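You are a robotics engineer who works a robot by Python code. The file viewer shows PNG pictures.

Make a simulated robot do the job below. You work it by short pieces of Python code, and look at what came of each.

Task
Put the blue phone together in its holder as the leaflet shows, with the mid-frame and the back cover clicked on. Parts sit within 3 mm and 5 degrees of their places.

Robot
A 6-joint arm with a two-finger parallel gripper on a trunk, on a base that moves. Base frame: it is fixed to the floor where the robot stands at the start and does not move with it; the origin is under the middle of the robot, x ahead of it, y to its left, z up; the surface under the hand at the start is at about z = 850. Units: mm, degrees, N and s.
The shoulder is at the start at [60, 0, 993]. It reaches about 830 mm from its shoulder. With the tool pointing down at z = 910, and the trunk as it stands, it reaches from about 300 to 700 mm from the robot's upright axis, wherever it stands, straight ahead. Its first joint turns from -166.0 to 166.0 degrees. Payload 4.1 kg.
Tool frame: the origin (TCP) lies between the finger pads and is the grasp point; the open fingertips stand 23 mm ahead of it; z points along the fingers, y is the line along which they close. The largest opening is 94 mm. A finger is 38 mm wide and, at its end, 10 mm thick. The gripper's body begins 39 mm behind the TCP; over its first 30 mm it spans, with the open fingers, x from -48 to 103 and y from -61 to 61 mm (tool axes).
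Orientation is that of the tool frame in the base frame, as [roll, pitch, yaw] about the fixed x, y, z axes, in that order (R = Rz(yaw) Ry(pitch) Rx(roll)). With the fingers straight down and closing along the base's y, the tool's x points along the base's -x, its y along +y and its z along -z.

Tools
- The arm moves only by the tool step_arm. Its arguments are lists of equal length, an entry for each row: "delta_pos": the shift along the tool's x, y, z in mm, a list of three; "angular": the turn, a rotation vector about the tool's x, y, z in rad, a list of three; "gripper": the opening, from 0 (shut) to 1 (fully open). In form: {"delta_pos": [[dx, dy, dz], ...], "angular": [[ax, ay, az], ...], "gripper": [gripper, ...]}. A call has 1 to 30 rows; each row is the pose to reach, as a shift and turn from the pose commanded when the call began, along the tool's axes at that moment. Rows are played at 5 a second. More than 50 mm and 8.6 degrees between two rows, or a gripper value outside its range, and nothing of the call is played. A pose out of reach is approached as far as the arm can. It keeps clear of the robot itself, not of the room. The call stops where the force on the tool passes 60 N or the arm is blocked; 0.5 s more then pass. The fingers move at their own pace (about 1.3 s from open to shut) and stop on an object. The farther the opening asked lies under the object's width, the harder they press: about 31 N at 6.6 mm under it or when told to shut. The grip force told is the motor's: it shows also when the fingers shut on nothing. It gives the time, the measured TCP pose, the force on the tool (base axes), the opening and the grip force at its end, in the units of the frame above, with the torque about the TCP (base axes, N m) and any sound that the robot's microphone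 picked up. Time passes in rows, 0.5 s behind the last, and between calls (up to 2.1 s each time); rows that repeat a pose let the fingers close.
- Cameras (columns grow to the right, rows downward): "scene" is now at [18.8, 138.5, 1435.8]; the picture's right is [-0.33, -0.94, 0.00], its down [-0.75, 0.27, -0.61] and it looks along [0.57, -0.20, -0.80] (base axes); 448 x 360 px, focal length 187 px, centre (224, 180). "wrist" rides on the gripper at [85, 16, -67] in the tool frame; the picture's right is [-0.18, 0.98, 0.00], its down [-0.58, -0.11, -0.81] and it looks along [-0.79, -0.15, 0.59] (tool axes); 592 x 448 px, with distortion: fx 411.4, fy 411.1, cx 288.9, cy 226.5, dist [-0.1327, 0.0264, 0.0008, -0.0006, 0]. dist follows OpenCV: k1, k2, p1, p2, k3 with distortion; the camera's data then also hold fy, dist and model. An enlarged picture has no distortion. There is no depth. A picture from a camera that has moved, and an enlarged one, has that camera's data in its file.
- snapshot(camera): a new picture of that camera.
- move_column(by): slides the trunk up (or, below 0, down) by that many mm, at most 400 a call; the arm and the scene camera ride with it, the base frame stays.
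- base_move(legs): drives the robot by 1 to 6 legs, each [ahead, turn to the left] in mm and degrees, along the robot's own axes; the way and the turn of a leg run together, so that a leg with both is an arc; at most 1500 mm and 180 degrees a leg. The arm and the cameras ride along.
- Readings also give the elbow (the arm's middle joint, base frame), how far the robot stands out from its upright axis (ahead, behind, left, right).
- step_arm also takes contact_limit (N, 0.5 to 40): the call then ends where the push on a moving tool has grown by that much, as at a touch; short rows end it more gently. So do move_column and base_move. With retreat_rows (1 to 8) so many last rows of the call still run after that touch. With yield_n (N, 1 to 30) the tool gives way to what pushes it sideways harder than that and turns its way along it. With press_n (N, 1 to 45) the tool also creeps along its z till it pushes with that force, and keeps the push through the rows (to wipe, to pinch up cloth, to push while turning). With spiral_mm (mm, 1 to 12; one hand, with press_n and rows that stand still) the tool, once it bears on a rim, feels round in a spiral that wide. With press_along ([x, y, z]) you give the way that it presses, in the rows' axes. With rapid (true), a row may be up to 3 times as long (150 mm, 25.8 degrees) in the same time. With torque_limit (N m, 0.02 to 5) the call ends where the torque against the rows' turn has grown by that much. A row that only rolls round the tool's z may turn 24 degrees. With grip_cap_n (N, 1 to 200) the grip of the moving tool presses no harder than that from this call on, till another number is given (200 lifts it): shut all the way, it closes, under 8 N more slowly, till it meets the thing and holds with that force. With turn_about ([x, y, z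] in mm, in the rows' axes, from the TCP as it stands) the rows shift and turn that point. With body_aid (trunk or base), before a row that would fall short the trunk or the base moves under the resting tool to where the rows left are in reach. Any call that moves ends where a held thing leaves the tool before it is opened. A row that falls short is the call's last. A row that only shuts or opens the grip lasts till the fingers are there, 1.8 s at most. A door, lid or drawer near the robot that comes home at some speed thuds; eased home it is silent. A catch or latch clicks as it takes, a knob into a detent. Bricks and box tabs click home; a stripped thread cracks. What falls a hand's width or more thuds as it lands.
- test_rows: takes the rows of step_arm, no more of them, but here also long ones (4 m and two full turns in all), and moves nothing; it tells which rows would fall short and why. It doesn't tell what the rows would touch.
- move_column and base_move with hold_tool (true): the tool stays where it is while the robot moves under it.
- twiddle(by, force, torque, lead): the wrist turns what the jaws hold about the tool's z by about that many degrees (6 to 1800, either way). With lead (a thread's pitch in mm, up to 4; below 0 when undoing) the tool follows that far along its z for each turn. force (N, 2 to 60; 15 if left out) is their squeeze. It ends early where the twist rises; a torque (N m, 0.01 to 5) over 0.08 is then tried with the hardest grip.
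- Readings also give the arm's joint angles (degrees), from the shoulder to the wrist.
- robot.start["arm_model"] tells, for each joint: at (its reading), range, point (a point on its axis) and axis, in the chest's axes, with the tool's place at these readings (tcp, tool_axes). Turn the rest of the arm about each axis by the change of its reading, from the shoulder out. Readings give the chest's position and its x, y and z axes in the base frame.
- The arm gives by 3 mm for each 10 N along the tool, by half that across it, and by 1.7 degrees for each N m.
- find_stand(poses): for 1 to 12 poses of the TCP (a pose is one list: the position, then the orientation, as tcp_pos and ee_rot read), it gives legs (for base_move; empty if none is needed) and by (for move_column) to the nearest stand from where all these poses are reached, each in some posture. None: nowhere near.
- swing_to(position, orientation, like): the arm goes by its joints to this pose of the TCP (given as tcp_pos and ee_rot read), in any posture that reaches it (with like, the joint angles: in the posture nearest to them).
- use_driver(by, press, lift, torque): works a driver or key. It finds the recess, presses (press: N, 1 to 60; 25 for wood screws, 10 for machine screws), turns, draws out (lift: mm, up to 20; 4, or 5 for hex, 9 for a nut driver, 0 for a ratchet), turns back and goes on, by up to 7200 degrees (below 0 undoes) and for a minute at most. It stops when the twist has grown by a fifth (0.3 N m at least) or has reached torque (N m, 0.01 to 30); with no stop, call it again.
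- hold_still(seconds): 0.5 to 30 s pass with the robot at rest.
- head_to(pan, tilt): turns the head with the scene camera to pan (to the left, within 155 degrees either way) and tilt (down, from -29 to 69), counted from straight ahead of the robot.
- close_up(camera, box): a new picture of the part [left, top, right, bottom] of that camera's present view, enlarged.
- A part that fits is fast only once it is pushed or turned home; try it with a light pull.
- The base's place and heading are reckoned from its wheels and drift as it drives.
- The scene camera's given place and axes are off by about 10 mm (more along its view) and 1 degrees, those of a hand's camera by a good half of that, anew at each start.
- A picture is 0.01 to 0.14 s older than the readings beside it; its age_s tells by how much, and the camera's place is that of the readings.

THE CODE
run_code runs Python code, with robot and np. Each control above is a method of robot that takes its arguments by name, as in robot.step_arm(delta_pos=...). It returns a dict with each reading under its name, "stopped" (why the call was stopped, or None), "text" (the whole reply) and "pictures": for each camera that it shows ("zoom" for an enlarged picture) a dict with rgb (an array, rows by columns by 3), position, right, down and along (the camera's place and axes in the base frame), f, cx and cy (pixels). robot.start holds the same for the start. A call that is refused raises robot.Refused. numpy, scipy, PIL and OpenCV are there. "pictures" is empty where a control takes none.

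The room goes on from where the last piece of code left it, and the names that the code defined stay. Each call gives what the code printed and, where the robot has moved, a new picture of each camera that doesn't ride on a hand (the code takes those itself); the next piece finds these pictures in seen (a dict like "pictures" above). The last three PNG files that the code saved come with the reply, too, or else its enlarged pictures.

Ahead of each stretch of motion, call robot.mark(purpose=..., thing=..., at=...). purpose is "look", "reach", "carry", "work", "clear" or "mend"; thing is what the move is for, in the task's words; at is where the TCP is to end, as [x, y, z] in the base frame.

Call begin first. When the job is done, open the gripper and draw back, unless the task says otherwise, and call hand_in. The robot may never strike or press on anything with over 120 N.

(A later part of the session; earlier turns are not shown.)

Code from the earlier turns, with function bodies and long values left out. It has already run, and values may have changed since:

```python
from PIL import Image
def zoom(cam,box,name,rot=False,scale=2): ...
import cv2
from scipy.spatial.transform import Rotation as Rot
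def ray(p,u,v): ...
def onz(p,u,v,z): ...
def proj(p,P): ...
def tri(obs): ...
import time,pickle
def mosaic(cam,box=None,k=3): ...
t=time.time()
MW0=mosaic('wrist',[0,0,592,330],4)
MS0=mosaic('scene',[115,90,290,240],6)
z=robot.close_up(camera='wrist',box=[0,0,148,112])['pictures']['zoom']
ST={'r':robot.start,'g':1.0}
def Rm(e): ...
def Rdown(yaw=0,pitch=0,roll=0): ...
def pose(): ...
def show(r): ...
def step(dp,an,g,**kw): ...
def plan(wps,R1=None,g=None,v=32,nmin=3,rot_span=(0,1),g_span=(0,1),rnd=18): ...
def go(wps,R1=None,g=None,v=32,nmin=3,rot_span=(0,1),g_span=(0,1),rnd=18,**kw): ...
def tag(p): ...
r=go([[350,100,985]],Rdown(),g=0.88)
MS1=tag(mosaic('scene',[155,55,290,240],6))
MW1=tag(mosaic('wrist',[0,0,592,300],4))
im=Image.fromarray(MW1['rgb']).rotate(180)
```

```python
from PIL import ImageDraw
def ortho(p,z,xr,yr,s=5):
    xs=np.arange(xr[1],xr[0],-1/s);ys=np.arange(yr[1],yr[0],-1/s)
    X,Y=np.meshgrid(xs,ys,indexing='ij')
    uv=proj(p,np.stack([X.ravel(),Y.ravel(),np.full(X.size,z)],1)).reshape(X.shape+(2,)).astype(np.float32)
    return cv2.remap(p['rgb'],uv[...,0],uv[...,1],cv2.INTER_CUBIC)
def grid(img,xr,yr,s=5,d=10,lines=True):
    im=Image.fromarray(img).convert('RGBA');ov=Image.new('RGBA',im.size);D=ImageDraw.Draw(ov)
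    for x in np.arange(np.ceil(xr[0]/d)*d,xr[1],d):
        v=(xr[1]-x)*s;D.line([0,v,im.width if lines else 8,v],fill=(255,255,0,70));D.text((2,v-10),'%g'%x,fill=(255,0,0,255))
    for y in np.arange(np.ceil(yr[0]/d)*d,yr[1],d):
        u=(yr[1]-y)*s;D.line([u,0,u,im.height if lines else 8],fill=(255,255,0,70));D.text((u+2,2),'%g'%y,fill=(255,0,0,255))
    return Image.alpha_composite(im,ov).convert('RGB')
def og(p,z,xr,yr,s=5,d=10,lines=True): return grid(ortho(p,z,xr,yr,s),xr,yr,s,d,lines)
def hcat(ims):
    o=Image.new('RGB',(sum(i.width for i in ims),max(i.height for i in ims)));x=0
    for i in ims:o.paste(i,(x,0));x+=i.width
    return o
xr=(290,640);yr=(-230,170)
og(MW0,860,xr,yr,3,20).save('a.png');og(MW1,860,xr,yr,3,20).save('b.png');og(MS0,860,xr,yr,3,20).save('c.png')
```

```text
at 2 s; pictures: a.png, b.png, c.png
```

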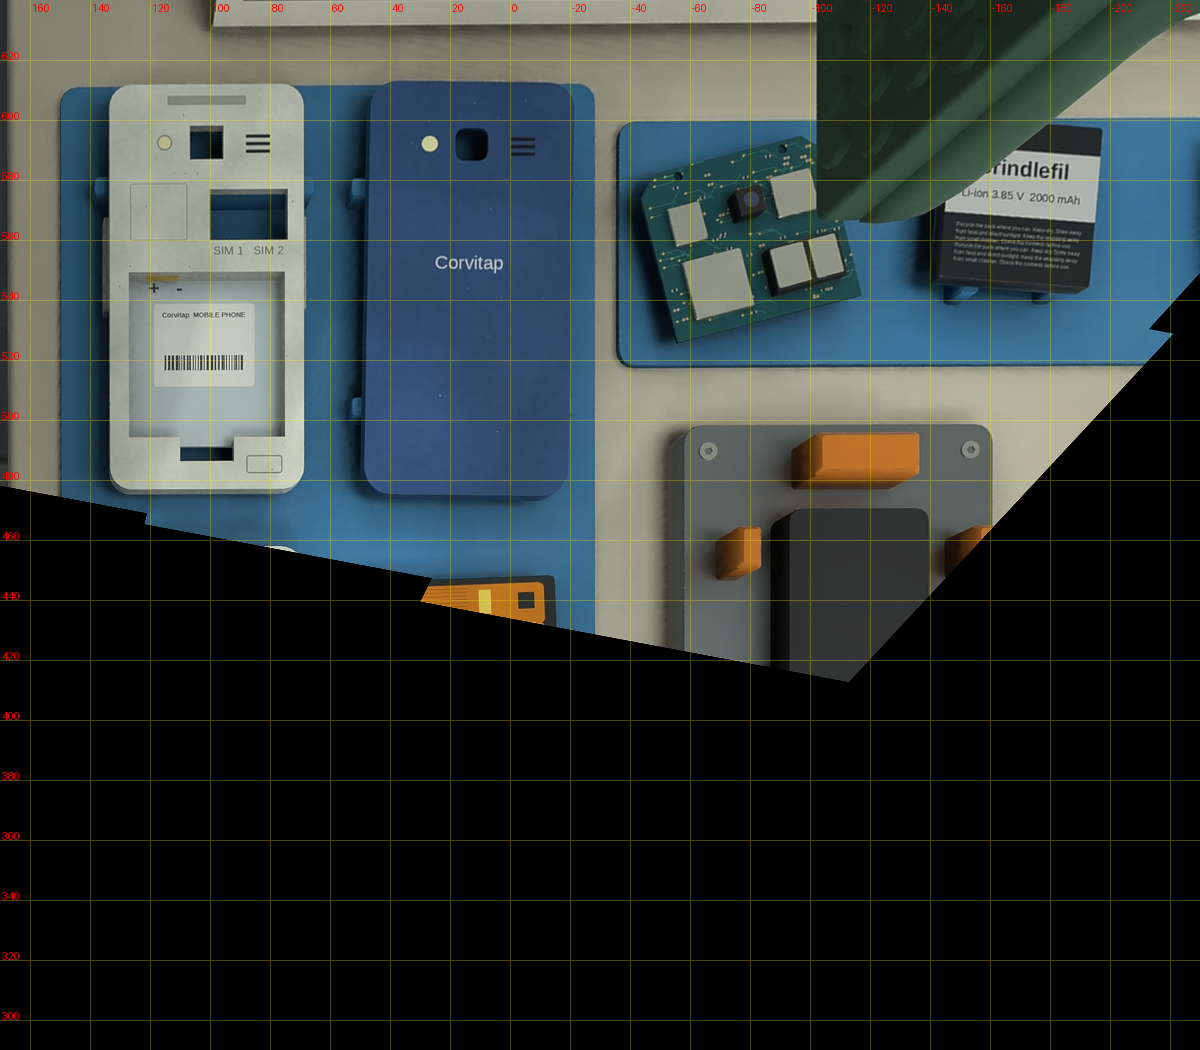

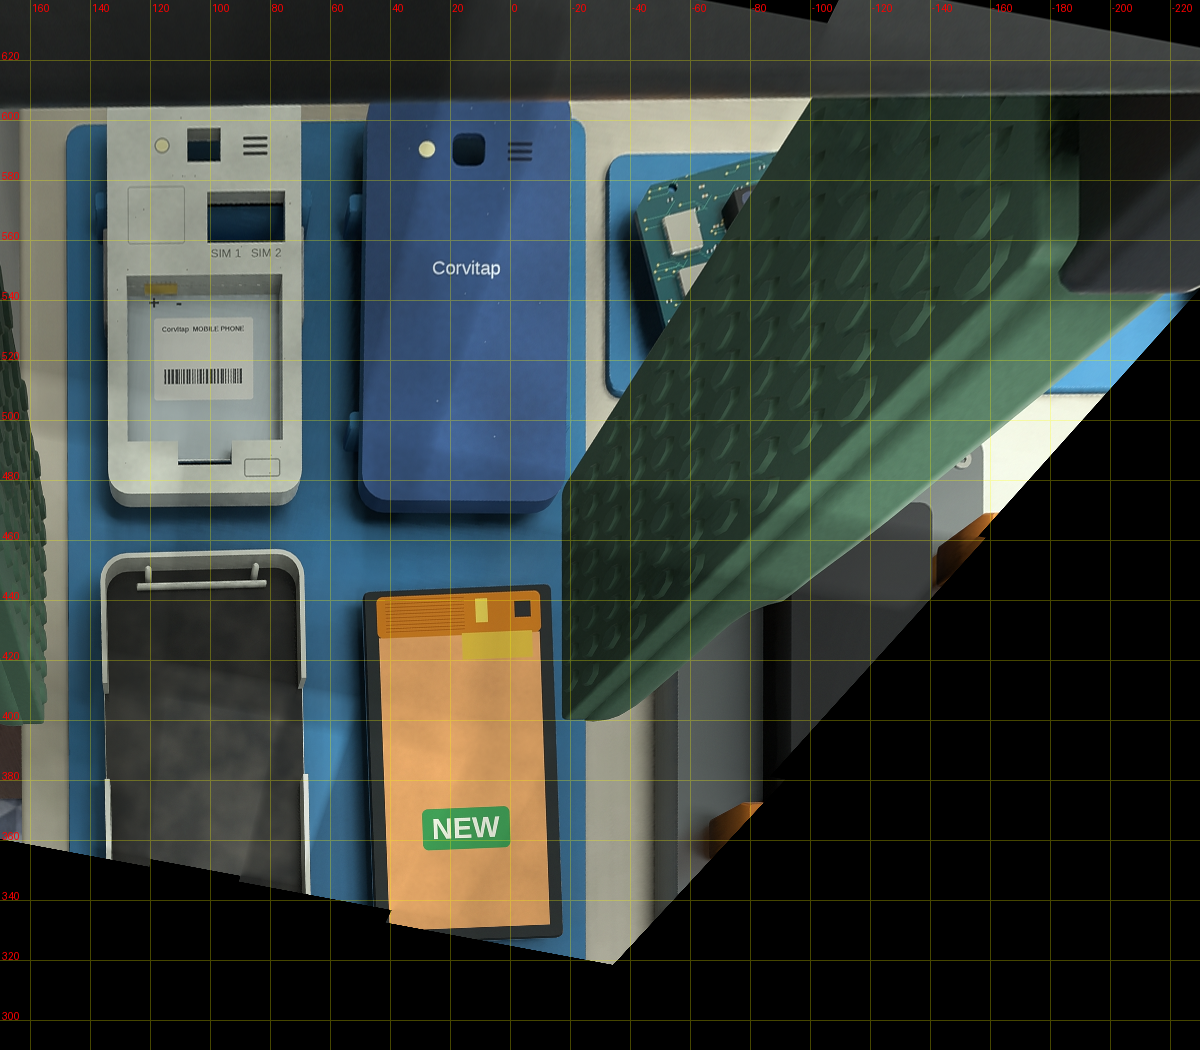

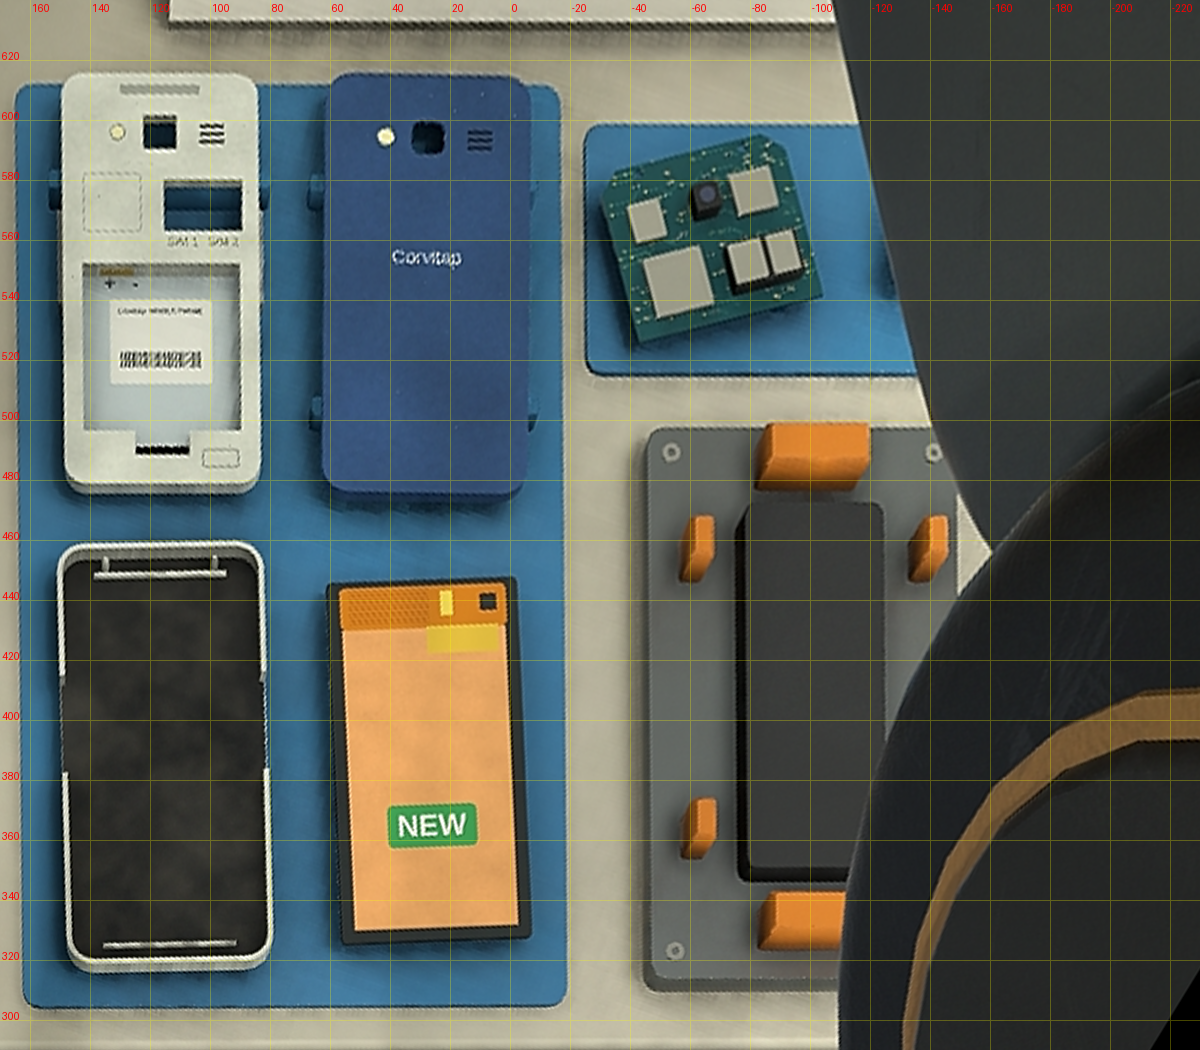

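```python
def camR(p): return np.stack([p['right'],p['down'],p['along']],1)
def orth(M):
    U,_,V=np.linalg.svd(M);return U@V
for p in (MW0,MW1):
    print(p['R'].T@(p['position']-p['P']),Rot.from_matrix(orth(p['R'].T@camR(p))).as_euler('xyz',degrees=True))
C0=MW0['R'].T@(MW0['position']-MW0['P']);RC0=orth(MW0['R'].T@camR(MW0))
def toolcam(p,dc=np.zeros(3),dr=np.zeros(3)):
    R=Rot.from_rotvec(np.radians(dr)).as_matrix()@RC0
    q=dict(p);q.update(position=C0+dc,right=R[:,0],down=R[:,1],along=R[:,2]);return q
def plane_view(p,O,A,B,ar,br,s=12):
    a=np.arange(ar[0],ar[1],1/s);b=np.arange(br[0],br[1],1/s)
    Bb,Aa=np.meshgrid(b,a,indexing='ij')
    P=np.array(O)+Aa.reshape(-1,1)*np.array(A)+Bb.reshape(-1,1)*np.array(B)
    uv=proj(p,P).reshape(Aa.shape+(2,)).astype(np.float32)
    return cv2.remap(p['rgb'],uv[...,0],uv[...,1],cv2.INTER_CUBIC)
def pgrid(img,ar,br,s=12,d=5,gain=1):
    im=Image.fromarray((img.astype(float)*gain).clip(0,255).astype(np.uint8)).convert('RGBA');ov=Image.new('RGBA',im.size);D=ImageDraw.Draw(ov)
    for a in np.arange(np.ceil(ar[0]/d)*d,ar[1],d):
        u=(a-ar[0])*s;D.line([u,0,u,im.height],fill=(255,255,0,60));D.text((u+2,2),'%g'%a,fill=(255,0,0,255))
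    for b in np.arange(np.ceil(br[0]/d)*d,br[1],d):
        v=(b-br[0])*s;D.line([0,v,im.width,v],fill=(255,255,0,60));D.text((2,v+1),'%g'%b,fill=(255,0,0,255))
    return Image.alpha_composite(im,ov).convert('RGB')
def fingers(ps,dc=np.zeros(3),dr=np.zeros(3),off=0):
    ims=[]
    for p in ps:
        for sg in(1,-1):
            ims.append(pgrid(plane_view(toolcam(p,dc,dr),[0,sg*(p['gw']/2+off),0],[1,0,0],[0,0,1],(-30,30),(-40,35),8),(-30,30),(-40,35),8,5,2))
    return hcat(ims)
fingers([MW0,MW1]).save('a.png')
def crop(p,box,k=2,d=20,gain=1):
    x0,y0,x1,y1=box
    M=np.array([[k,0,-k*x0],[0,k,-k*y0]],float)
    img=cv2.warpAffine(p['rgb'],M,(int((x1-x0)*k),int((y1-y0)*k)),flags=cv2.INTER_CUBIC)
    return pgrid(img,(x0,x1),(y0,y1),k,d,gain)
MW1b=tag(mosaic('wrist',[0,220,592,448],3))
Image.fromarray(MW1b['rgb']).save('b.png');print(MW1b['rgb'].shape)
```

```text
[ 82.77  18.14 -67.  ] [-53.68  -0.01 100.75]
[ 85.57  17.65 -67.  ] [-53.74   0.01 100.65]
(783, 1987, 3)
at 2 s; pictures: a.png, b.png
```

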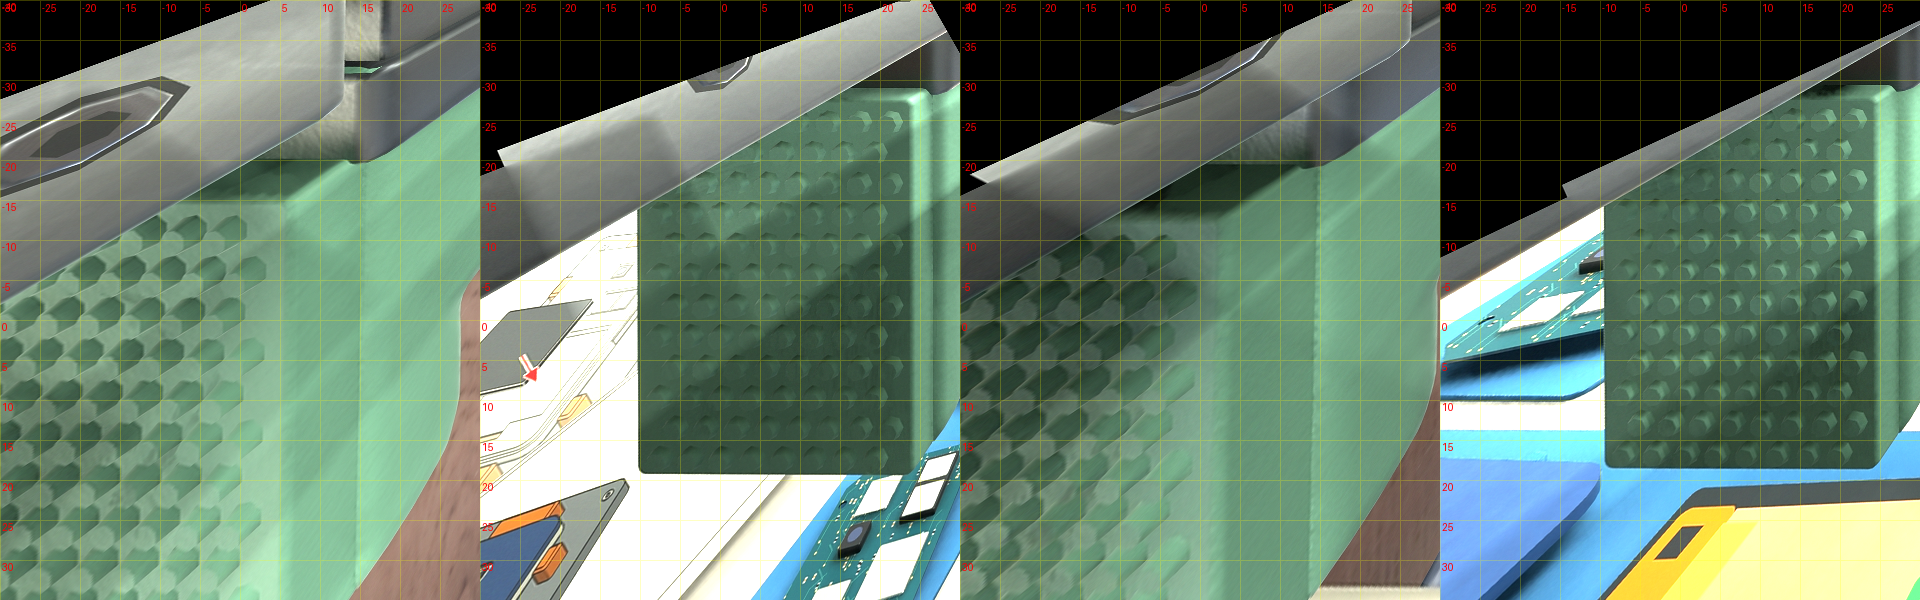

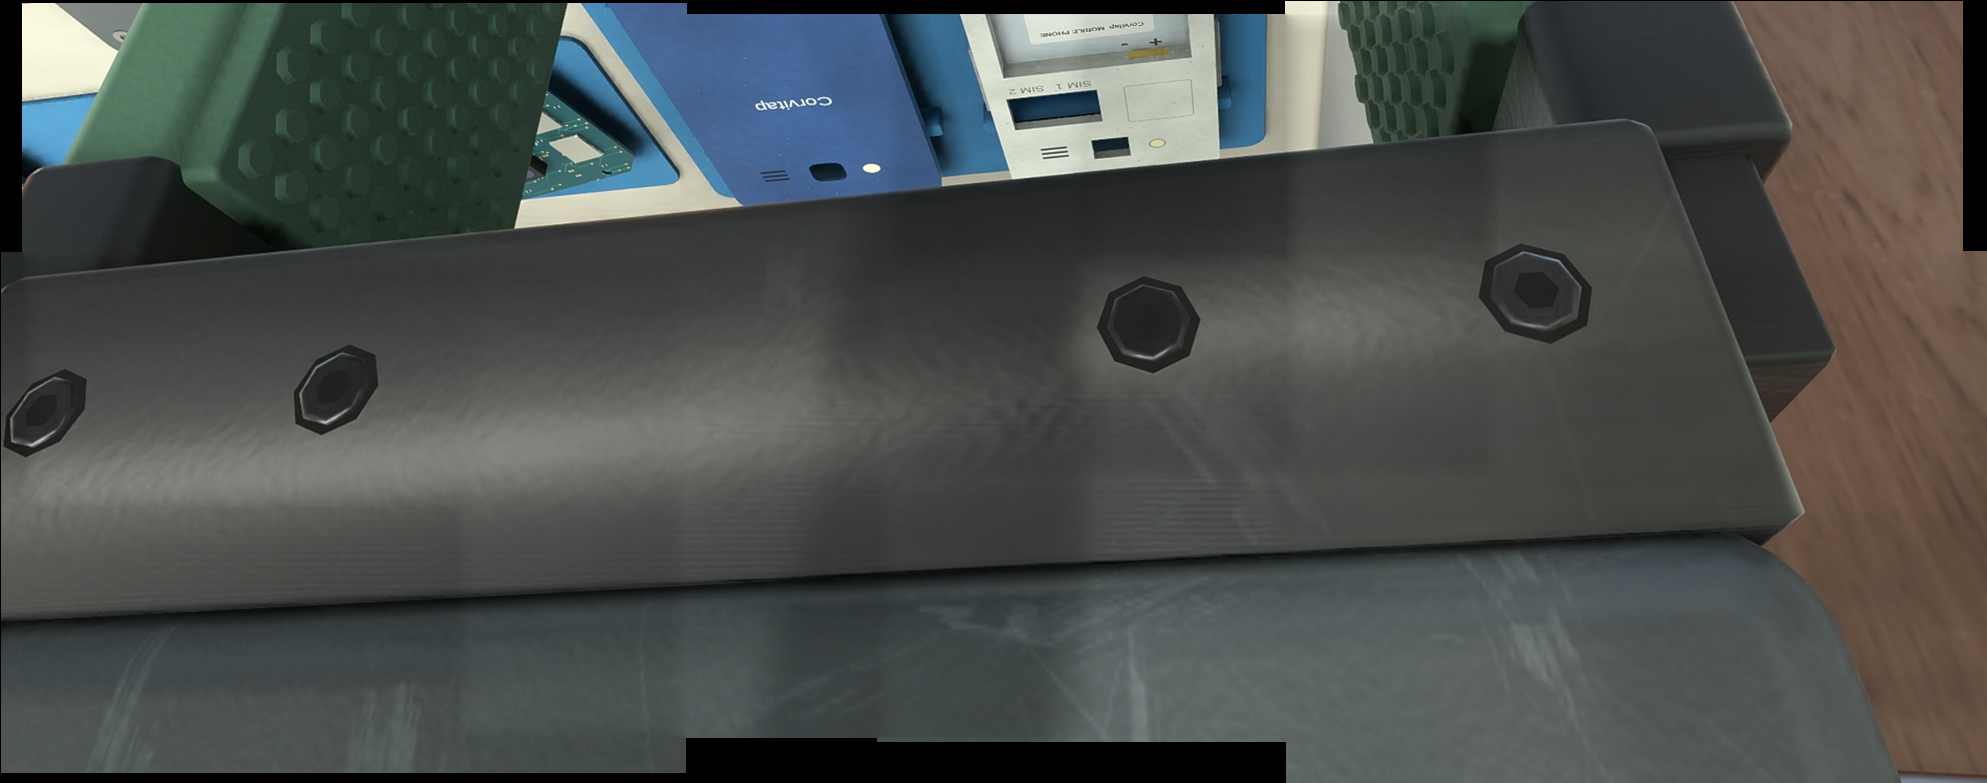

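```python
AM=robot.start['arm_model']
def fk(q):
    P=np.array(AM['tcp'],float);R=np.array(AM['tool_axes'],float).T
    for i in range(6,-1,-1):
        a=np.array(AM['axis'][i],float)
        if not a.any(): continue
        M=Rot.from_rotvec(a/np.linalg.norm(a)*np.radians(q[i]-AM['at'][i])).as_matrix();o=np.array(AM['point'][i])
        P=o+M@(P-o);R=M@R
    return P,R
for r in(robot.start,ST['r']):
    P,R=fk(r['joint angles']);print(P+r['chest position'],r['tcp_pos'],r['elbow'])
print(MW0['position'],MW1['position'],MS0['position'],MS1['position'])
print(robot.snapshot(camera='wrist')['pictures']['wrist']['position'],{k:v['position'] for k,v in ST['r']['pictures'].items()})
print({k:v for k,v in ST['r'].items() if k not in('pictures','text')})
print(MW0['cx'],MW0['cy'],MW1['cx'],MW1['cy'])
hcat([crop(MW0,[380,560,560,720],3,20,1.5),crop(MW0,[620,850,800,1010],3,20,1.5),crop(MW0,[1780,300,1960,460],3,20,1.5)]).save('a.png')
hcat([crop(MW1,[460,540,640,700],3,20,1.5),crop(MW1,[680,840,860,1000],3,20,1.5),crop(MW1,[1700,320,1880,480],3,20,1.5)]).save('b.png')
```

```text
[ 400.3   155.31 1158.99] [399.4, 155.0, 1157.8] [94.8, 13.8, 1306.4]
[351.   100.51 988.44] [352.6, 99.9, 986.6] [59.6, 1.1, 1306.7]
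[ 316.6  173.  1224.8] [ 267.   117.4 1053.6] [  18.8  138.5 1435.8] [  18.8  138.5 1435.9]
[ 267.   117.4 1053.6] {}
{'stopped': None, 't': 2.2, 'tcp_pos': [352.6, 99.9, 986.6], 'ee_rot': [180.0, 0.0, -179.9], 'contact_force': [0.4, 0.2, -0.2], 'torque': [0.01, 0.01, 0.03], 'grip_width': 83.0, 'grip_force': 0.0, 'joint angles': [-18.9, -6.4, 0.0, 127.5, 0.0, 58.9, 18.9], 'elbow': [59.6, 1.1, 1306.7], "joints allow a turn about the tool's z of": [150.0, -190.0], 'trunk travel left (down, up)': [-423.0, 167.0], 'robot x, y, heading': [2.7, 1.9, 0.1], 'stands out': [402.0, 255.0, 272.0, 268.0], 'chest position': [-0.8, 0.8, 994.1], 'chest axes': [[1.0, 0.0, 0.0], [0.0, 1.0, 0.0], [0.0, 0.0, 1.0]], 'head pan, tilt': [-19.6, 52.7]}
1293.0923574368019 1027.2967151642415 1293.0923574368019 1027.2967151642415
at 2 s; pictures: a.png, b.png
```

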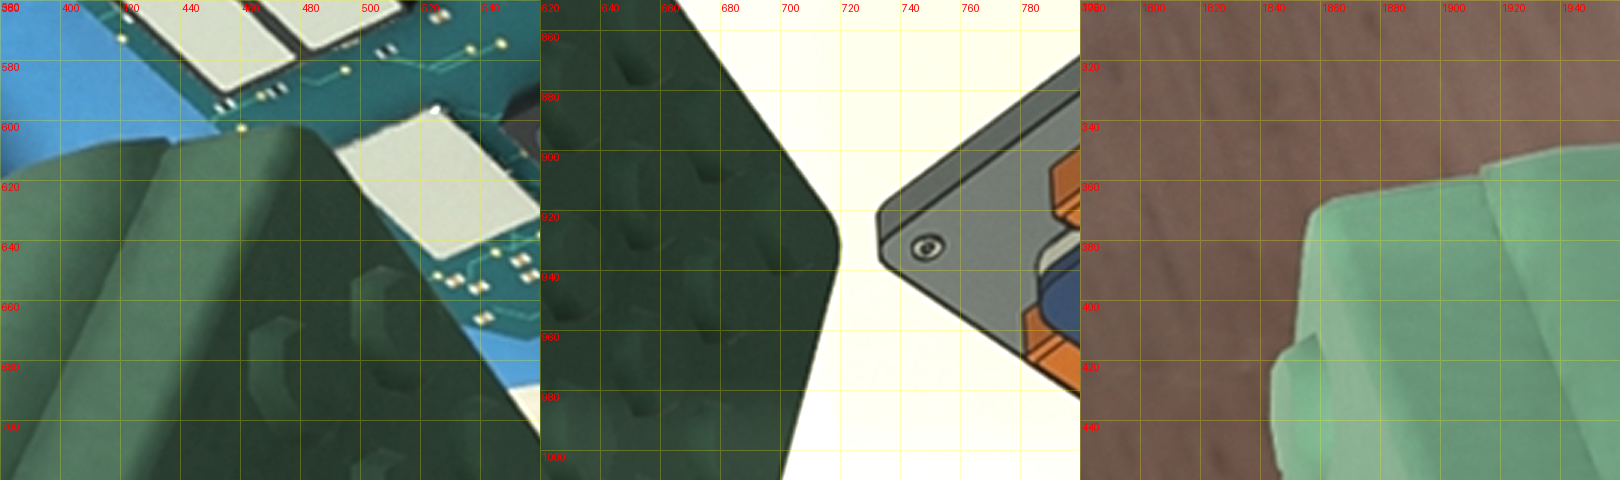

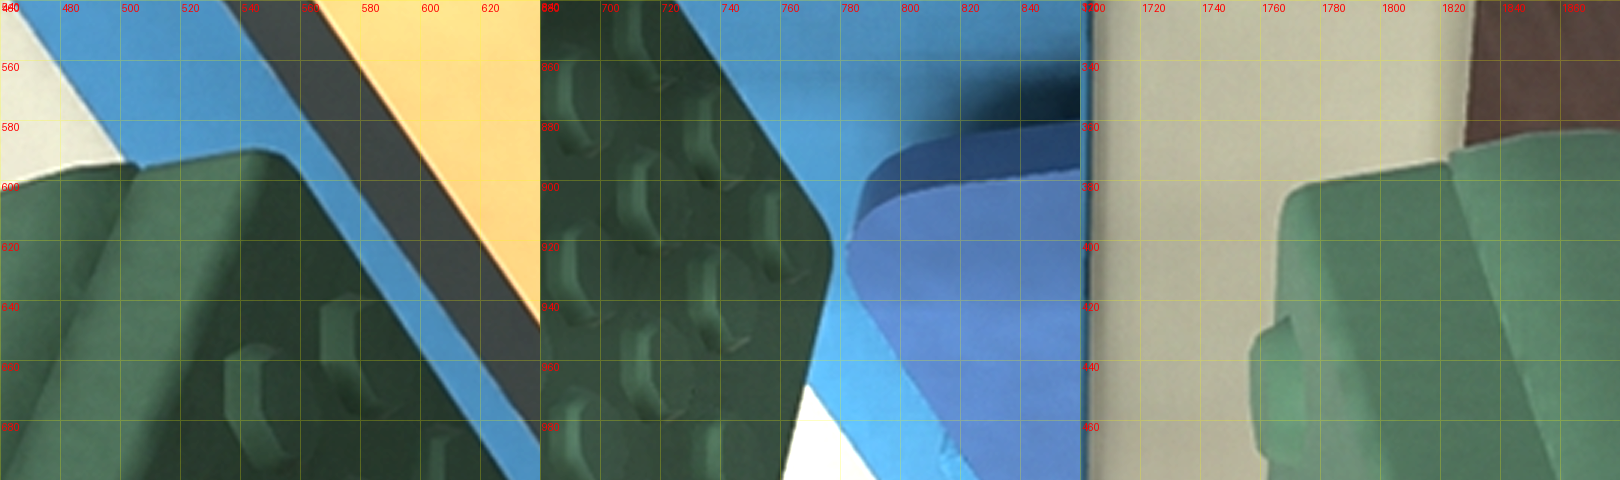

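```python
from scipy.ndimage import map_coordinates,gaussian_filter1d
from scipy.optimize import least_squares
def edge(img,a,b,w=8,n=40,sig=1.2):
    a=np.array(a,float);b=np.array(b,float);d=(b-a)/np.linalg.norm(b-a);nn=np.array([-d[1],d[0]])
    ts=np.arange(-w,w+.01,.25);pts=[]
    f=img.astype(np.float32)
    for u in np.linspace(0,1,n):
        c=a+(b-a)*u;g=0
        for ch in range(3):
            pr=0
            for o in(-2,-1,0,1,2):
                q=c+o*d+ts[:,None]*nn
                pr=pr+map_coordinates(f[...,ch],[q[:,1],q[:,0]],order=1)
            g=g+gaussian_filter1d(pr,sig*4,order=1)**2
        pts.append(c+ts[np.argmax(g)]*nn)
    pts=np.array(pts);keep=np.ones(n,bool)
    t=(pts-a)@d;e=(pts-a)@nn
    from scipy.stats import theilslopes
    sl,ic=theilslopes(e,t)[:2];res=e-sl*t;res-=np.median(res);keep=np.abs(res)<max(0.6,2.5*np.median(np.abs(res)))
    c=np.polyfit(t[keep],e[keep],1);L=np.linalg.norm(b-a)
    return a+nn*c[1],b+nn*(c[0]*L+c[1]),float(np.std(e[keep]-np.polyval(c,t[keep]))),int(keep.sum())
L=[]
for p,a,b,ax in [(MW1b,(520,228),(1360,146),1),(MW1b,(30,621),(1700,536),1),(MW1,(566,606),(768,903),0),(MW0,(492,611),(710,912),0),(MW1,(774,942),(697,1275),2),(MW0,(716,952),(630,1275),2),(MW1,(1828,384),(2010,880),2),(MW0,(1918,368),(2120,870),2)]:
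    e=edge(p['rgb'],a,b,14);e=edge(p['rgb'],e[0],e[1],4);print(e,ax);L.append((p,e[0],e[1],ax))
im=Image.fromarray(MW1['rgb']);D=ImageDraw.Draw(im)
for p,a,b,ax in L:
    if p is MW1: D.line([*a,*b],fill='red')
im.crop((400,200,2500,1360)).resize((1680,928)).save('a.png')
def lres(dr):
    out=[]
    for p,a,b,ax in L:
        q=toolcam(p,dr=dr);n=np.cross(ray(q,*a)[1],ray(q,*b)[1]);n/=np.linalg.norm(n);out.append(np.degrees(n[ax]))
    return np.array(out)
s=least_squares(lres,np.zeros(3),loss='soft_l1',f_scale=0.1);print(s.x,s.fun,lres(np.zeros(3)))
```

```text
(array([519.99, 227.86]), array([1359.86,  144.53]), 0.11616333369329455, 31) 1
(array([ 29.95, 619.98]), array([1699.62,  528.52]), 0.5893413313288192, 32) 1
(array([565.69, 606.21]), array([767.78, 903.15]), 0.058591434053664675, 40) 0
(array([491.59, 611.3 ]), array([710.28, 911.8 ]), 0.12981690336626722, 39) 0
(array([774.36, 942.08]), array([ 695.47, 1274.65]), 0.10390461621821212, 34) 2
(array([715.87, 951.97]), array([ 630.78, 1275.21]), 0.10262802031351276, 40) 2
(array([1825.76,  384.82]), array([1999.5 ,  883.85]), 0.24169954200399663, 38) 2
(array([1916.53,  368.59]), array([2121.76,  869.29]), 0.26245484801322505, 38) 2
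[-0.37  0.25  0.03] [-0.03  0.09 -0.    0.    0.01  0.    0.01  0.02] [ 0.31  0.46  0.11  0.13 -0.16 -0.16 -0.42 -0.42]
at 2 s; pictures: a.png
```

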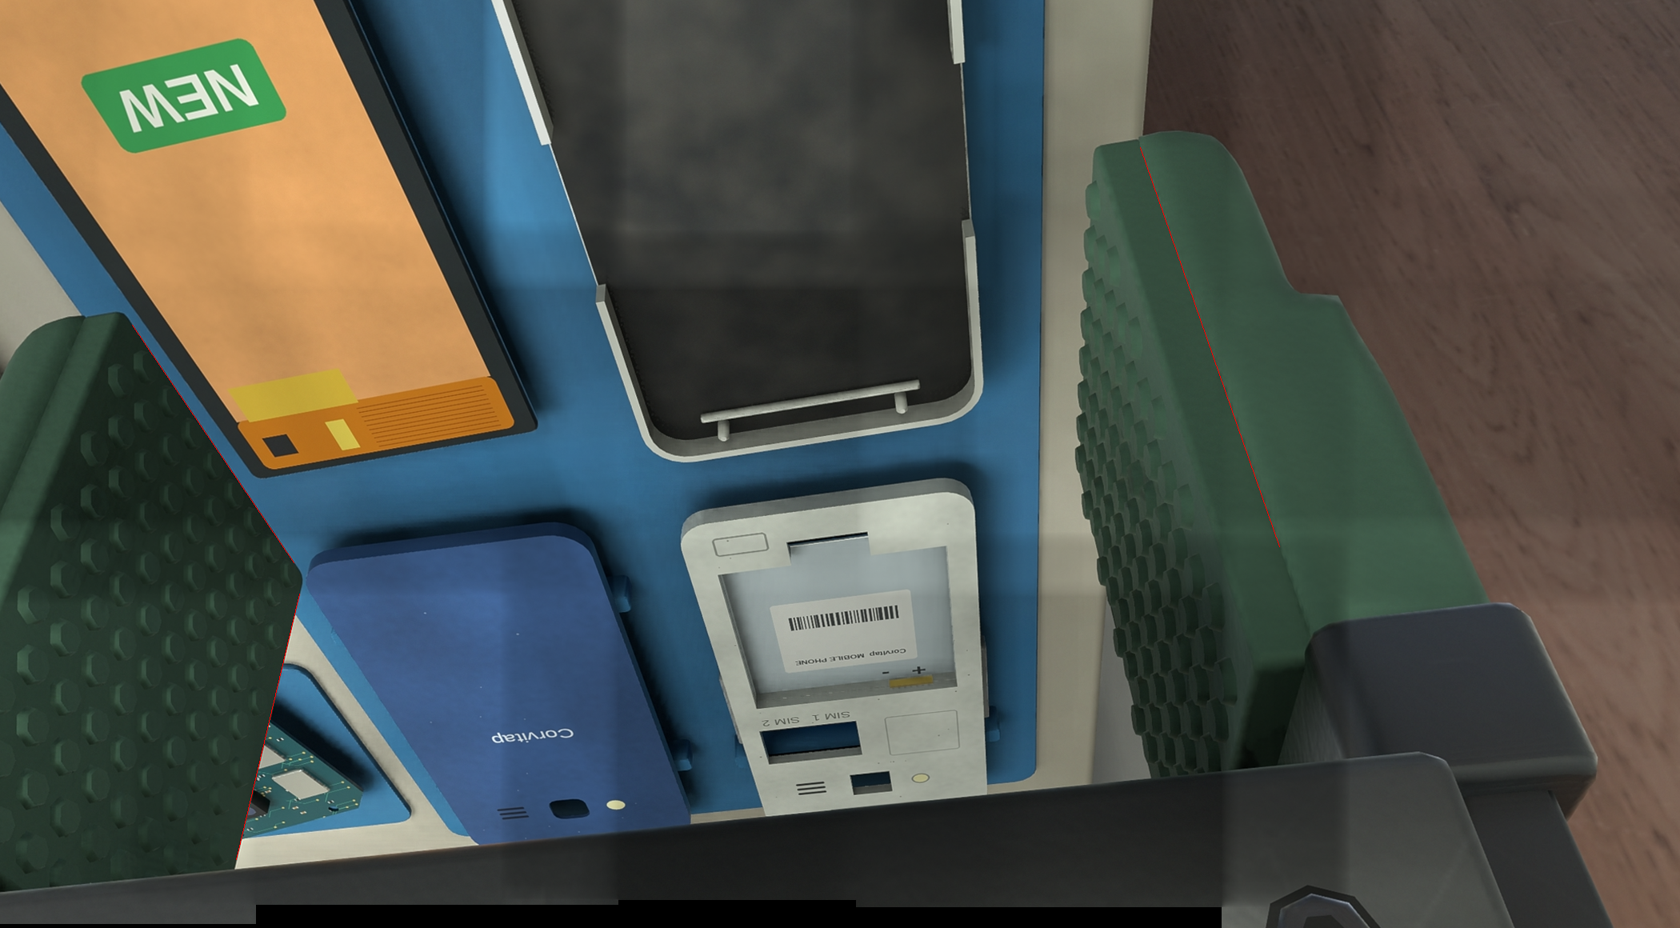

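```python
DR=s.x.copy()
def isect(l1,l2):
    a=np.cross([*l1[0],1],[*l1[1],1]);b=np.cross([*l2[0],1],[*l2[1],1]);c=np.cross(a,b);return c[:2]/c[2]
far1=isect(L[2][1:3],L[4][1:3]);far0=isect(L[3][1:3],L[5][1:3]);print(far1,far0)
near1=isect(L[2][1:3],[(508,595.7),(544,589.3)]);near0=isect(L[3][1:3],[(438,608),(474,601.7)]);print(near1,near0)
def res(x):
    dc=x[:3];dr=x[3:6];hw,off,t,nx,sx,sz,s1,s2=x[6:]
    o=[lres(dr)*25]
    for p,nr,fr,nl,jr,jl in[(MW0,near0,far0,(1857.5,367.5),(436.5,608),(1913.3,358)),(MW1,near1,far1,(1767.3,382.7),(506.5,595.8),(1822.3,373.7))]:
        q=toolcam(p,dc,dr);w=p['gw']/2
        for P,uv in[([hw,-w-off,23],nr),([-hw,-w-off,23],fr),([hw,w+off,23],nl),([hw+nx,-w-t,23],jr),([hw+nx,w+t,23],jl)]:
            o.append(proj(q,P)[0]-uv)
    q=toolcam(MW1b,dc,dr)
    for y,uv in[(-s2,(45.5,413)),(-s1,(336,389.5)),(s1,(1148.5,324.5)),(s2,(1535.5,293.5))]:
        o.append(proj(q,[sx,y,sz])[0]-uv)
    o.append([(sx-30)*.01])
    return np.concatenate(o)
s=least_squares(res,np.r_[0,0,0,DR,19,.5,4,0,30,-50,20,40]);print(s.x,C0+s.x[:3]);print(s.fun)
print(np.sqrt(np.diag(np.linalg.pinv(s.jac.T@s.jac))))
DC=s.x[:3].copy();DR=s.x[3:6].copy()
fingers([MW0,MW1],DC,DR,s.x[7]).save('a.png')
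```

```text
[779.51 920.38] [722.15 928.11]
[553.08 587.69] [483.41 600.05]
[  0.44   5.14  -5.63  -0.37   0.24   0.02  18.68   0.83   4.36   0.01  26.21 -48.32  21.65  39.47] [ 83.21  23.28 -72.63]
[-0.59  2.28 -0.09  0.12  0.47  0.18  0.14  0.32 -1.28 -0.01 -0.72  0.35 -1.21  0.23  1.17 -0.53  0.71 -0.13 -0.29  0.41 -0.25  0.34 -0.68  0.19
  1.23 -0.18  1.14 -0.52 -0.03  0.42  0.09  0.43  0.03 -0.23 -0.08 -0.5  -0.04]
[0.68 0.2  0.78 0.02 0.04 0.03 0.16 0.37 0.4  0.05 0.25 0.58 0.18 0.33]
at 2 s; pictures: a.png
```

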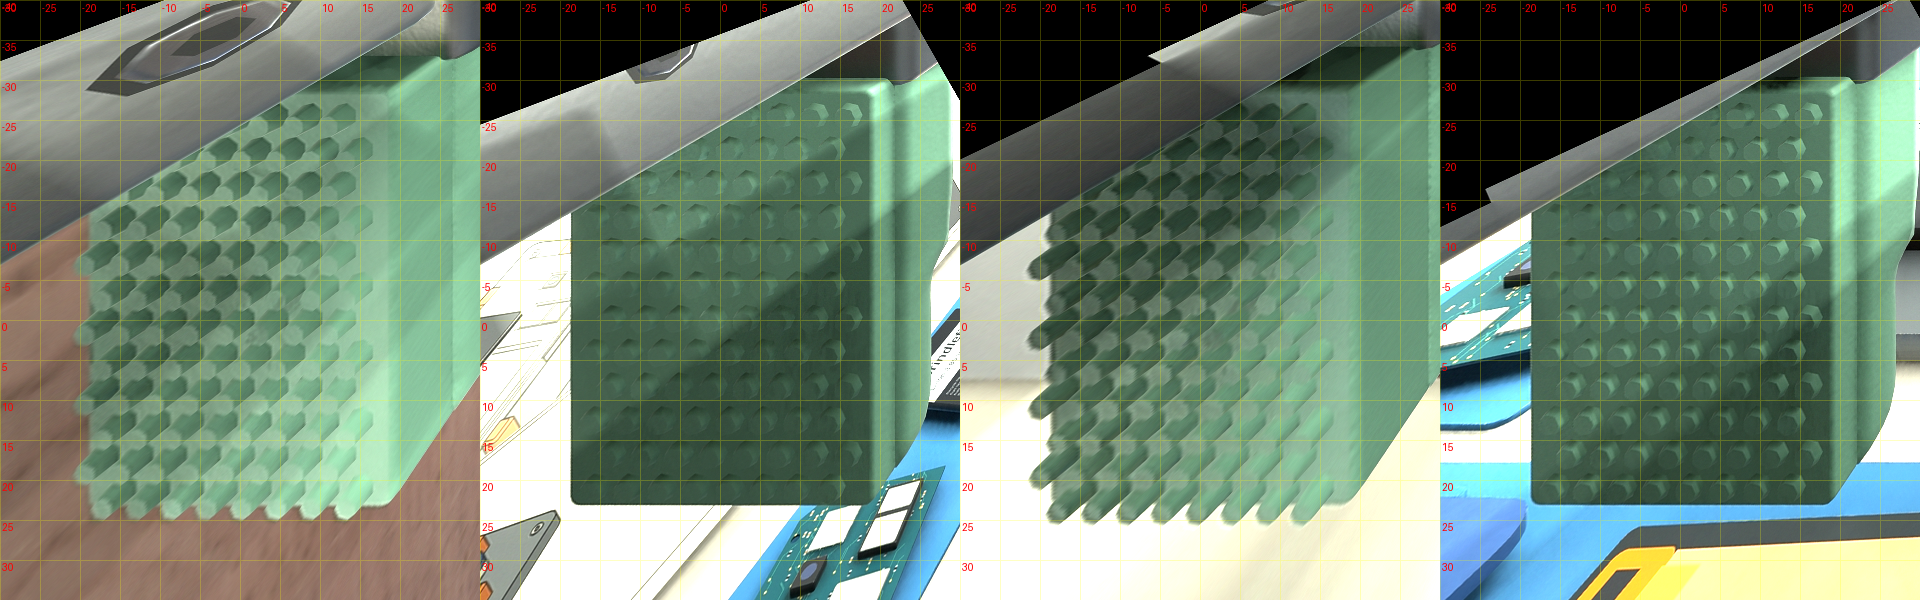

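```python
CT=C0+DC;RCT=Rot.from_rotvec(np.radians(DR)).as_matrix()@RC0
# nominal mounting (mean of readings), used to get the tool pose from the camera's data
RCN=orth(RC0+orth(MW1['R'].T@camR(MW1)));CN=np.array([85,16,-67.])
def setcam(p,pos,R):
    p.update(position=np.array(pos),right=R[:,0],down=R[:,1],along=R[:,2]);return p
def settool(p,P,R):
    p['Pt']=np.array(P);p['Rt']=R;return setcam(p,P+R@CT,R@RCT)
def cal(p):
    q=dict(p);R=orth(camR(p))@RCN.T;P=p['position']-R@CN
    q['P0']=P;q['R0']=R
    return settool(q,P,R)
V={'w0':cal(MW0),'w1':cal(MW1),'s0':dict(MS0)}
def eul(R): return Rot.from_matrix(R@np.diag([-1.,1,-1])).as_euler('xyz',degrees=True)
print(V['w0']['Pt'],eul(V['w0']['Rt']),V['w1']['Pt'],eul(V['w1']['Rt']))
def match(pa,uv,z,pb,h=4,srch=8,s=8,shift=(0,0),blur=1.0):
    X=onz(pa,*uv,z)
    A=ortho(pa,z,(X[0]-h,X[0]+h),(X[1]-h,X[1]+h),s).astype(np.float32)
    Y=X[:2]+shift;H=h+srch
    B=ortho(pb,z,(Y[0]-H,Y[0]+H),(Y[1]-H,Y[1]+H),s).astype(np.float32)
    A=cv2.GaussianBlur(A,(0,0),blur);B=cv2.GaussianBlur(B,(0,0),blur)
    c=cv2.matchTemplate(B,A,cv2.TM_CCOEFF_NORMED);c=np.nan_to_num(c);c[c>0.9999]=0;i,j=np.unravel_index(c.argmax(),c.shape)
    if i in(0,c.shape[0]-1) or j in(0,c.shape[1]-1): return None,0
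    di=.5*(c[i-1,j]-c[i+1,j])/(c[i-1,j]-2*c[i,j]+c[i+1,j]);dj=.5*(c[i,j-1]-c[i,j+1])/(c[i,j-1]-2*c[i,j]+c[i,j+1])
    P=[Y[0]+srch-(i+di)/s,Y[1]+srch-(j+dj)/s,z]
    return proj(pb,P)[0],float(c[i,j])
F={}
for n,(x,y,h) in dict(mfl=(591.5,116,4),msp=(591.5,85,5),ms1=(555,95,3.5),ms2=(555,82,3.5),mre=(484,83,6),mpl=(538.5,118.5,2.5),mtx=(530.5,112,5),mla=(509,88,4),cfl=(590,28,4),csp=(589.5,-3,5),ctx=(550.5,15,8),dch=(437,-4,4),dye=(437.5,9.5,3.5),dnew=(364,15,9),dco=(333,-12,2.5),hs2=(486.5,-151.5,2.5),bsh=(562,-58,7),mat1=(595,145,4),mat2=(585,-36,5),mat3=(512,-35,4.5)).items():
    uv=proj(MW1,[x,y,860])[0];F[n]={'obs':{'w1':uv},'h':h,'ref':'w1'}
    a,c=match(V['w1'],uv,862,V['w0'],h,14)
    if c>.8:F[n]['obs']['w0']=a
    b,c2=match(V['w1'],uv,862,V['s0'],h,16,shift=(2,8),blur=2.5)
    if c2>.75:F[n]['obs']['s0']=b
    print(n,round(c,2),round(c2,2),tri([(V[k],*u) for k,u in F[n]['obs'].items() if k!='s0']) if c>.8 else '',onz(V['s0'],*b,862)-onz(V['w1'],*uv,862) if c2 else '')
```

```text
[ 401.57  157.07 1157.75] [-0.    0.03  0.05] [352.08 101.63 986.65] [ 0.   -0.03  0.15]
mfl 0.98 0.9 (array([592.43, 124.24, 863.97]), [0.1374340703909578, 0.13743407039092265]) [-1.8   6.74  0.  ]
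msp 0.99 0.96 (array([591.99,  93.27, 864.02]), [0.13503215627180803, 0.13503215627177956]) [-1.96  6.78  0.  ]
ms1 0.99 0.86 (array([555.88, 103.3 , 864.01]), [0.15793439940023513, 0.15793439940025936]) [-1.98  6.55  0.  ]
ms2 0.97 0.89 (array([555.72,  90.31, 864.03]), [0.15804877257592878, 0.15804877257591562]) [-2.04  6.59  0.  ]
mre 0.94 0.85 (array([485.29,  91.34, 863.86]), [0.18652894736414857, 0.1865289473641479]) [-2.    6.08  0.  ]
mpl 0.99 0.93 (array([546.5 , 126.88, 859.13]), [0.16588429082343, 0.16588429082345235]) [0.47 6.55 0.  ]
mtx 0.98 0.96 (array([538.26, 120.23, 859.13]), [0.174299231365229, 0.17429923136522485]) [0.26 6.52 0.  ]
mla 0.99 0.97 (array([516.12,  95.64, 859.12]), [0.18922113328766113, 0.18922113328762968]) [-0.13  5.95  0.  ]
cfl 0.99 0.97 (array([592.39,  35.8 , 862.47]), [0.14612122404521347, 0.14612122404508948]) [-1.05  6.64  0.  ]
csp 0.96 0.92 (array([591.39,   4.74, 862.58]), [0.07308619019954443, 0.07308619019951773]) [-1.18  6.28  0.  ]
ctx 0.99 0.91 (array([552.71,  22.77, 862.55]), [0.15618090298093287, 0.15618090298095533]) [-1.32  6.27  0.  ]
dch 1.0 0.96 (array([440.67,   2.37, 860.58]), [0.18670094141831686, 0.18670094141828525]) [-1.53  4.92  0.  ]
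dye 0.99 0.98 (array([441.31,  16.03, 860.52]), [0.18505562270448378, 0.18505562270447107]) [-1.56  4.97  0.  ]
dnew 0 0.98  [-2.26  4.61  0.  ]
dco 0 0.99  [-2.62  4.26  0.  ]
hs2 0.59 0.59  [-2.37 15.51  0.  ]
bsh 0.95 0.97 (array([565.84, -51.59, 860.93]), [0.1691597867954812, 0.16915978679551405]) [-0.28  5.67  0.  ]
mat1 0.97 0.98 (array([618.07, 155.26, 850.92]), [0.23185879804690807, 0.23185879804691925]) [6.98 8.47 0.  ]
mat2 0.97 0.93 (array([604.86, -36.97, 851.21]), [0.15851168301533505, 0.15851168301530547]) [5.97 0.71 0.  ]
mat3 0.84 0.83 (array([528.95, -36.73, 850.38]), [0.17240426027815092, 0.172404260278057]) [3.08 0.26 0.  ]
at 2 s; pictures: none, as the robot has not moved
```

```python
def addf(n,ref,uv,z,h,others,srch=10,shift=(0,0),thr=.8,blur=1.5):
    F[n]={'obs':{ref:np.array(uv)},'h':h,'ref':ref}
    for k in others:
        a,c=match(V[ref],uv,z,V[k],h,srch,shift=shift,blur=2.5 if k[0]=='s' else blur)
        print(n,k,round(c,2),end='; ')
        if c>thr:F[n]['obs'][k]=a
    print()
addf('hs1','w0',proj(MW0,[489.7,-66,860])[0],858,4.5,['s0'])
addf('hs2','w0',proj(MW0,[490.1,-153.4,860])[0],858,3,['s0','w1'],srch=5,thr=.7)
addf('bs2','w0',proj(MW0,[545,-69,860])[0],861,13,['s0'])
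addf('bco','w0',proj(MW0,[542,-114,860])[0],859,4,['s0'])
addf('lc','w0',proj(MW0,[632,98,860])[0],852,4,['s0'],srch=14)
addf('lp','w0',(2663-1757*2663/2576,1495-519*2663/2576),915,9,['s0'],srch=25)
addf('lq','w0',(2663-1563*2663/2576,1495-283*2663/2576),990,8,['s0'],srch=35)
for n in ['mat3']:F.pop(n)
def BA(free=None,verbose=True):
    ks=list(V) if free is None else free;fs=[n for n in F if len(F[n]['obs'])>1]
    X0=np.array([F[n]['X'] if 'X' in F[n] else tri([(V[k],*u) for k,u in F[n]['obs'].items()])[0] for n in fs])
    base={k:((V[k]['Pt'].copy(),V[k]['Rt'].copy()) if k[0]=='w' else (np.array(V[k]['position']),orth(camR(V[k])))) for k in ks}
    idx={k:[i for i,n in enumerate(fs) if k in F[n]['obs']] for k in V}
    ob={k:np.array([F[fs[i]]['obs'][k] for i in idx[k]]) for k in V}
    def app(x):
        for i,k in enumerate(ks):
            P=base[k][0]+x[6*i:6*i+3];R=Rot.from_rotvec(np.radians(x[6*i+3:6*i+6])).as_matrix()@base[k][1]
            settool(V[k],P,R) if k[0]=='w' else setcam(V[k],P,R)
    def res(x):
        app(x);X=X0+x[6*len(ks):].reshape(-1,3);o=[]
        for k in V:
            if idx[k]: o.append(((proj(V[k],X[idx[k]])-ob[k])/0.4).ravel())
        for i,k in enumerate(ks):
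            if k[0]=='w':
                o.append((V[k]['Pt']-V[k]['P0'])/0.6);o.append(np.degrees(Rot.from_matrix(V[k]['Rt']@V[k]['R0'].T).as_rotvec())/0.08)
            else: o.append(x[6*i:6*i+3]/15);o.append(x[6*i+3:6*i+6]/1.5)
        return np.concatenate(o)
    s=least_squares(res,np.zeros(6*len(ks)+3*len(fs)),max_nfev=30)
    s=least_squares(res,s.x,loss='soft_l1',f_scale=2,max_nfev=60);app(s.x)
    X=X0+s.x[6*len(ks):].reshape(-1,3)
    for n,x in zip(fs,X):
        F[n]['X']=x
        if verbose:print(n,x,{k:round(float(np.linalg.norm(proj(V[k],x)[0]-u)),1) for k,u in F[n]['obs'].items()})
    for i,k in enumerate(ks):
        print(k,(V[k]['Pt'],V[k]['Pt']-V[k]['P0'],eul(V[k]['Rt'])) if k[0]=='w' else s.x[6*i:6*i+6])
BA()
og(V['s0'],862,(300,510),(-170,160),5).save('a.png')
og(V['w1'],862,(320,470),(-20,150),8).save('b.png')
```

```text
hs1 s0 0.95; 
hs2 s0 0; hs2 w1 0.44; 
bs2 s0 0.98; 
bco s0 0.93; 
lc s0 0.94; 
lp s0 0.77; 
lq s0 0.72; 
mfl [592.5  124.21 863.93] {'w1': 0.1, 'w0': 0.1, 's0': 0.0}
msp [592.12  93.22 863.93] {'w1': 0.1, 'w0': 0.1, 's0': 0.0}
ms1 [555.98 103.25 863.94] {'w1': 0.0, 'w0': 0.0, 's0': 0.0}
ms2 [555.84  90.26 863.93] {'w1': 0.0, 'w0': 0.0, 's0': 0.0}
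mre [485.4   91.27 863.75] {'w1': 0.0, 'w0': 0.0, 's0': 0.1}
mpl [546.55 126.85 859.1 ] {'w1': 0.0, 'w0': 0.0, 's0': 0.1}
mtx [538.31 120.2  859.1 ] {'w1': 0.0, 'w0': 0.0, 's0': 0.1}
mla [516.22  95.59 859.02] {'w1': 0.0, 'w0': 0.1, 's0': 0.0}
cfl [592.63  35.69 862.29] {'w1': 0.0, 'w0': 0.1, 's0': 0.1}
csp [591.74   4.55 862.3 ] {'w1': 0.3, 'w0': 0.3, 's0': 0.2}
ctx [552.99  22.61 862.3 ] {'w1': 0.0, 'w0': 0.0, 's0': 0.1}
dch [440.96   2.07 860.12] {'w1': 0.1, 'w0': 0.1, 's0': 0.1}
dye [441.58  15.78 860.11] {'w1': 0.0, 'w0': 0.0, 's0': 0.0}
dnew [366.73  21.35 860.23] {'w1': 0.0, 's0': 0.1}
dco [335.04  -6.25 860.1 ] {'w1': 0.0, 's0': 0.0}
bsh [566.25 -51.89 860.59] {'w1': 0.2, 'w0': 0.1, 's0': 0.3}
mat1 [618.08 155.21 850.94] {'w1': 0.3, 'w0': 0.3, 's0': 0.1}
mat2 [605.4  -37.33 850.79] {'w1': 0.1, 'w0': 0.2, 's0': 0.5}
hs1 [491.54 -59.61 859.1 ] {'w0': 0.0, 's0': 0.0}
bs2 [546.32 -61.47 860.72] {'w0': 0.0, 's0': 0.0}
bco [ 544.3  -108.1   858.69] {'w0': 0.1, 's0': 0.4}
lc [638.39 105.55 856.19] {'w0': 0.1, 's0': 0.3}
w0 (array([ 401.63,  156.93, 1157.8 ]), array([ 0.05, -0.14,  0.05]), array([-0.02,  0.03,  0.07]))
w1 (array([352.02, 101.76, 986.6 ]), array([-0.06,  0.14, -0.04]), array([ 0.02, -0.04,  0.14]))
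s0 [ 5.26  2.28 -1.58 -0.54  0.16 -0.37]
at 2 s; pictures: a.png, b.png
```

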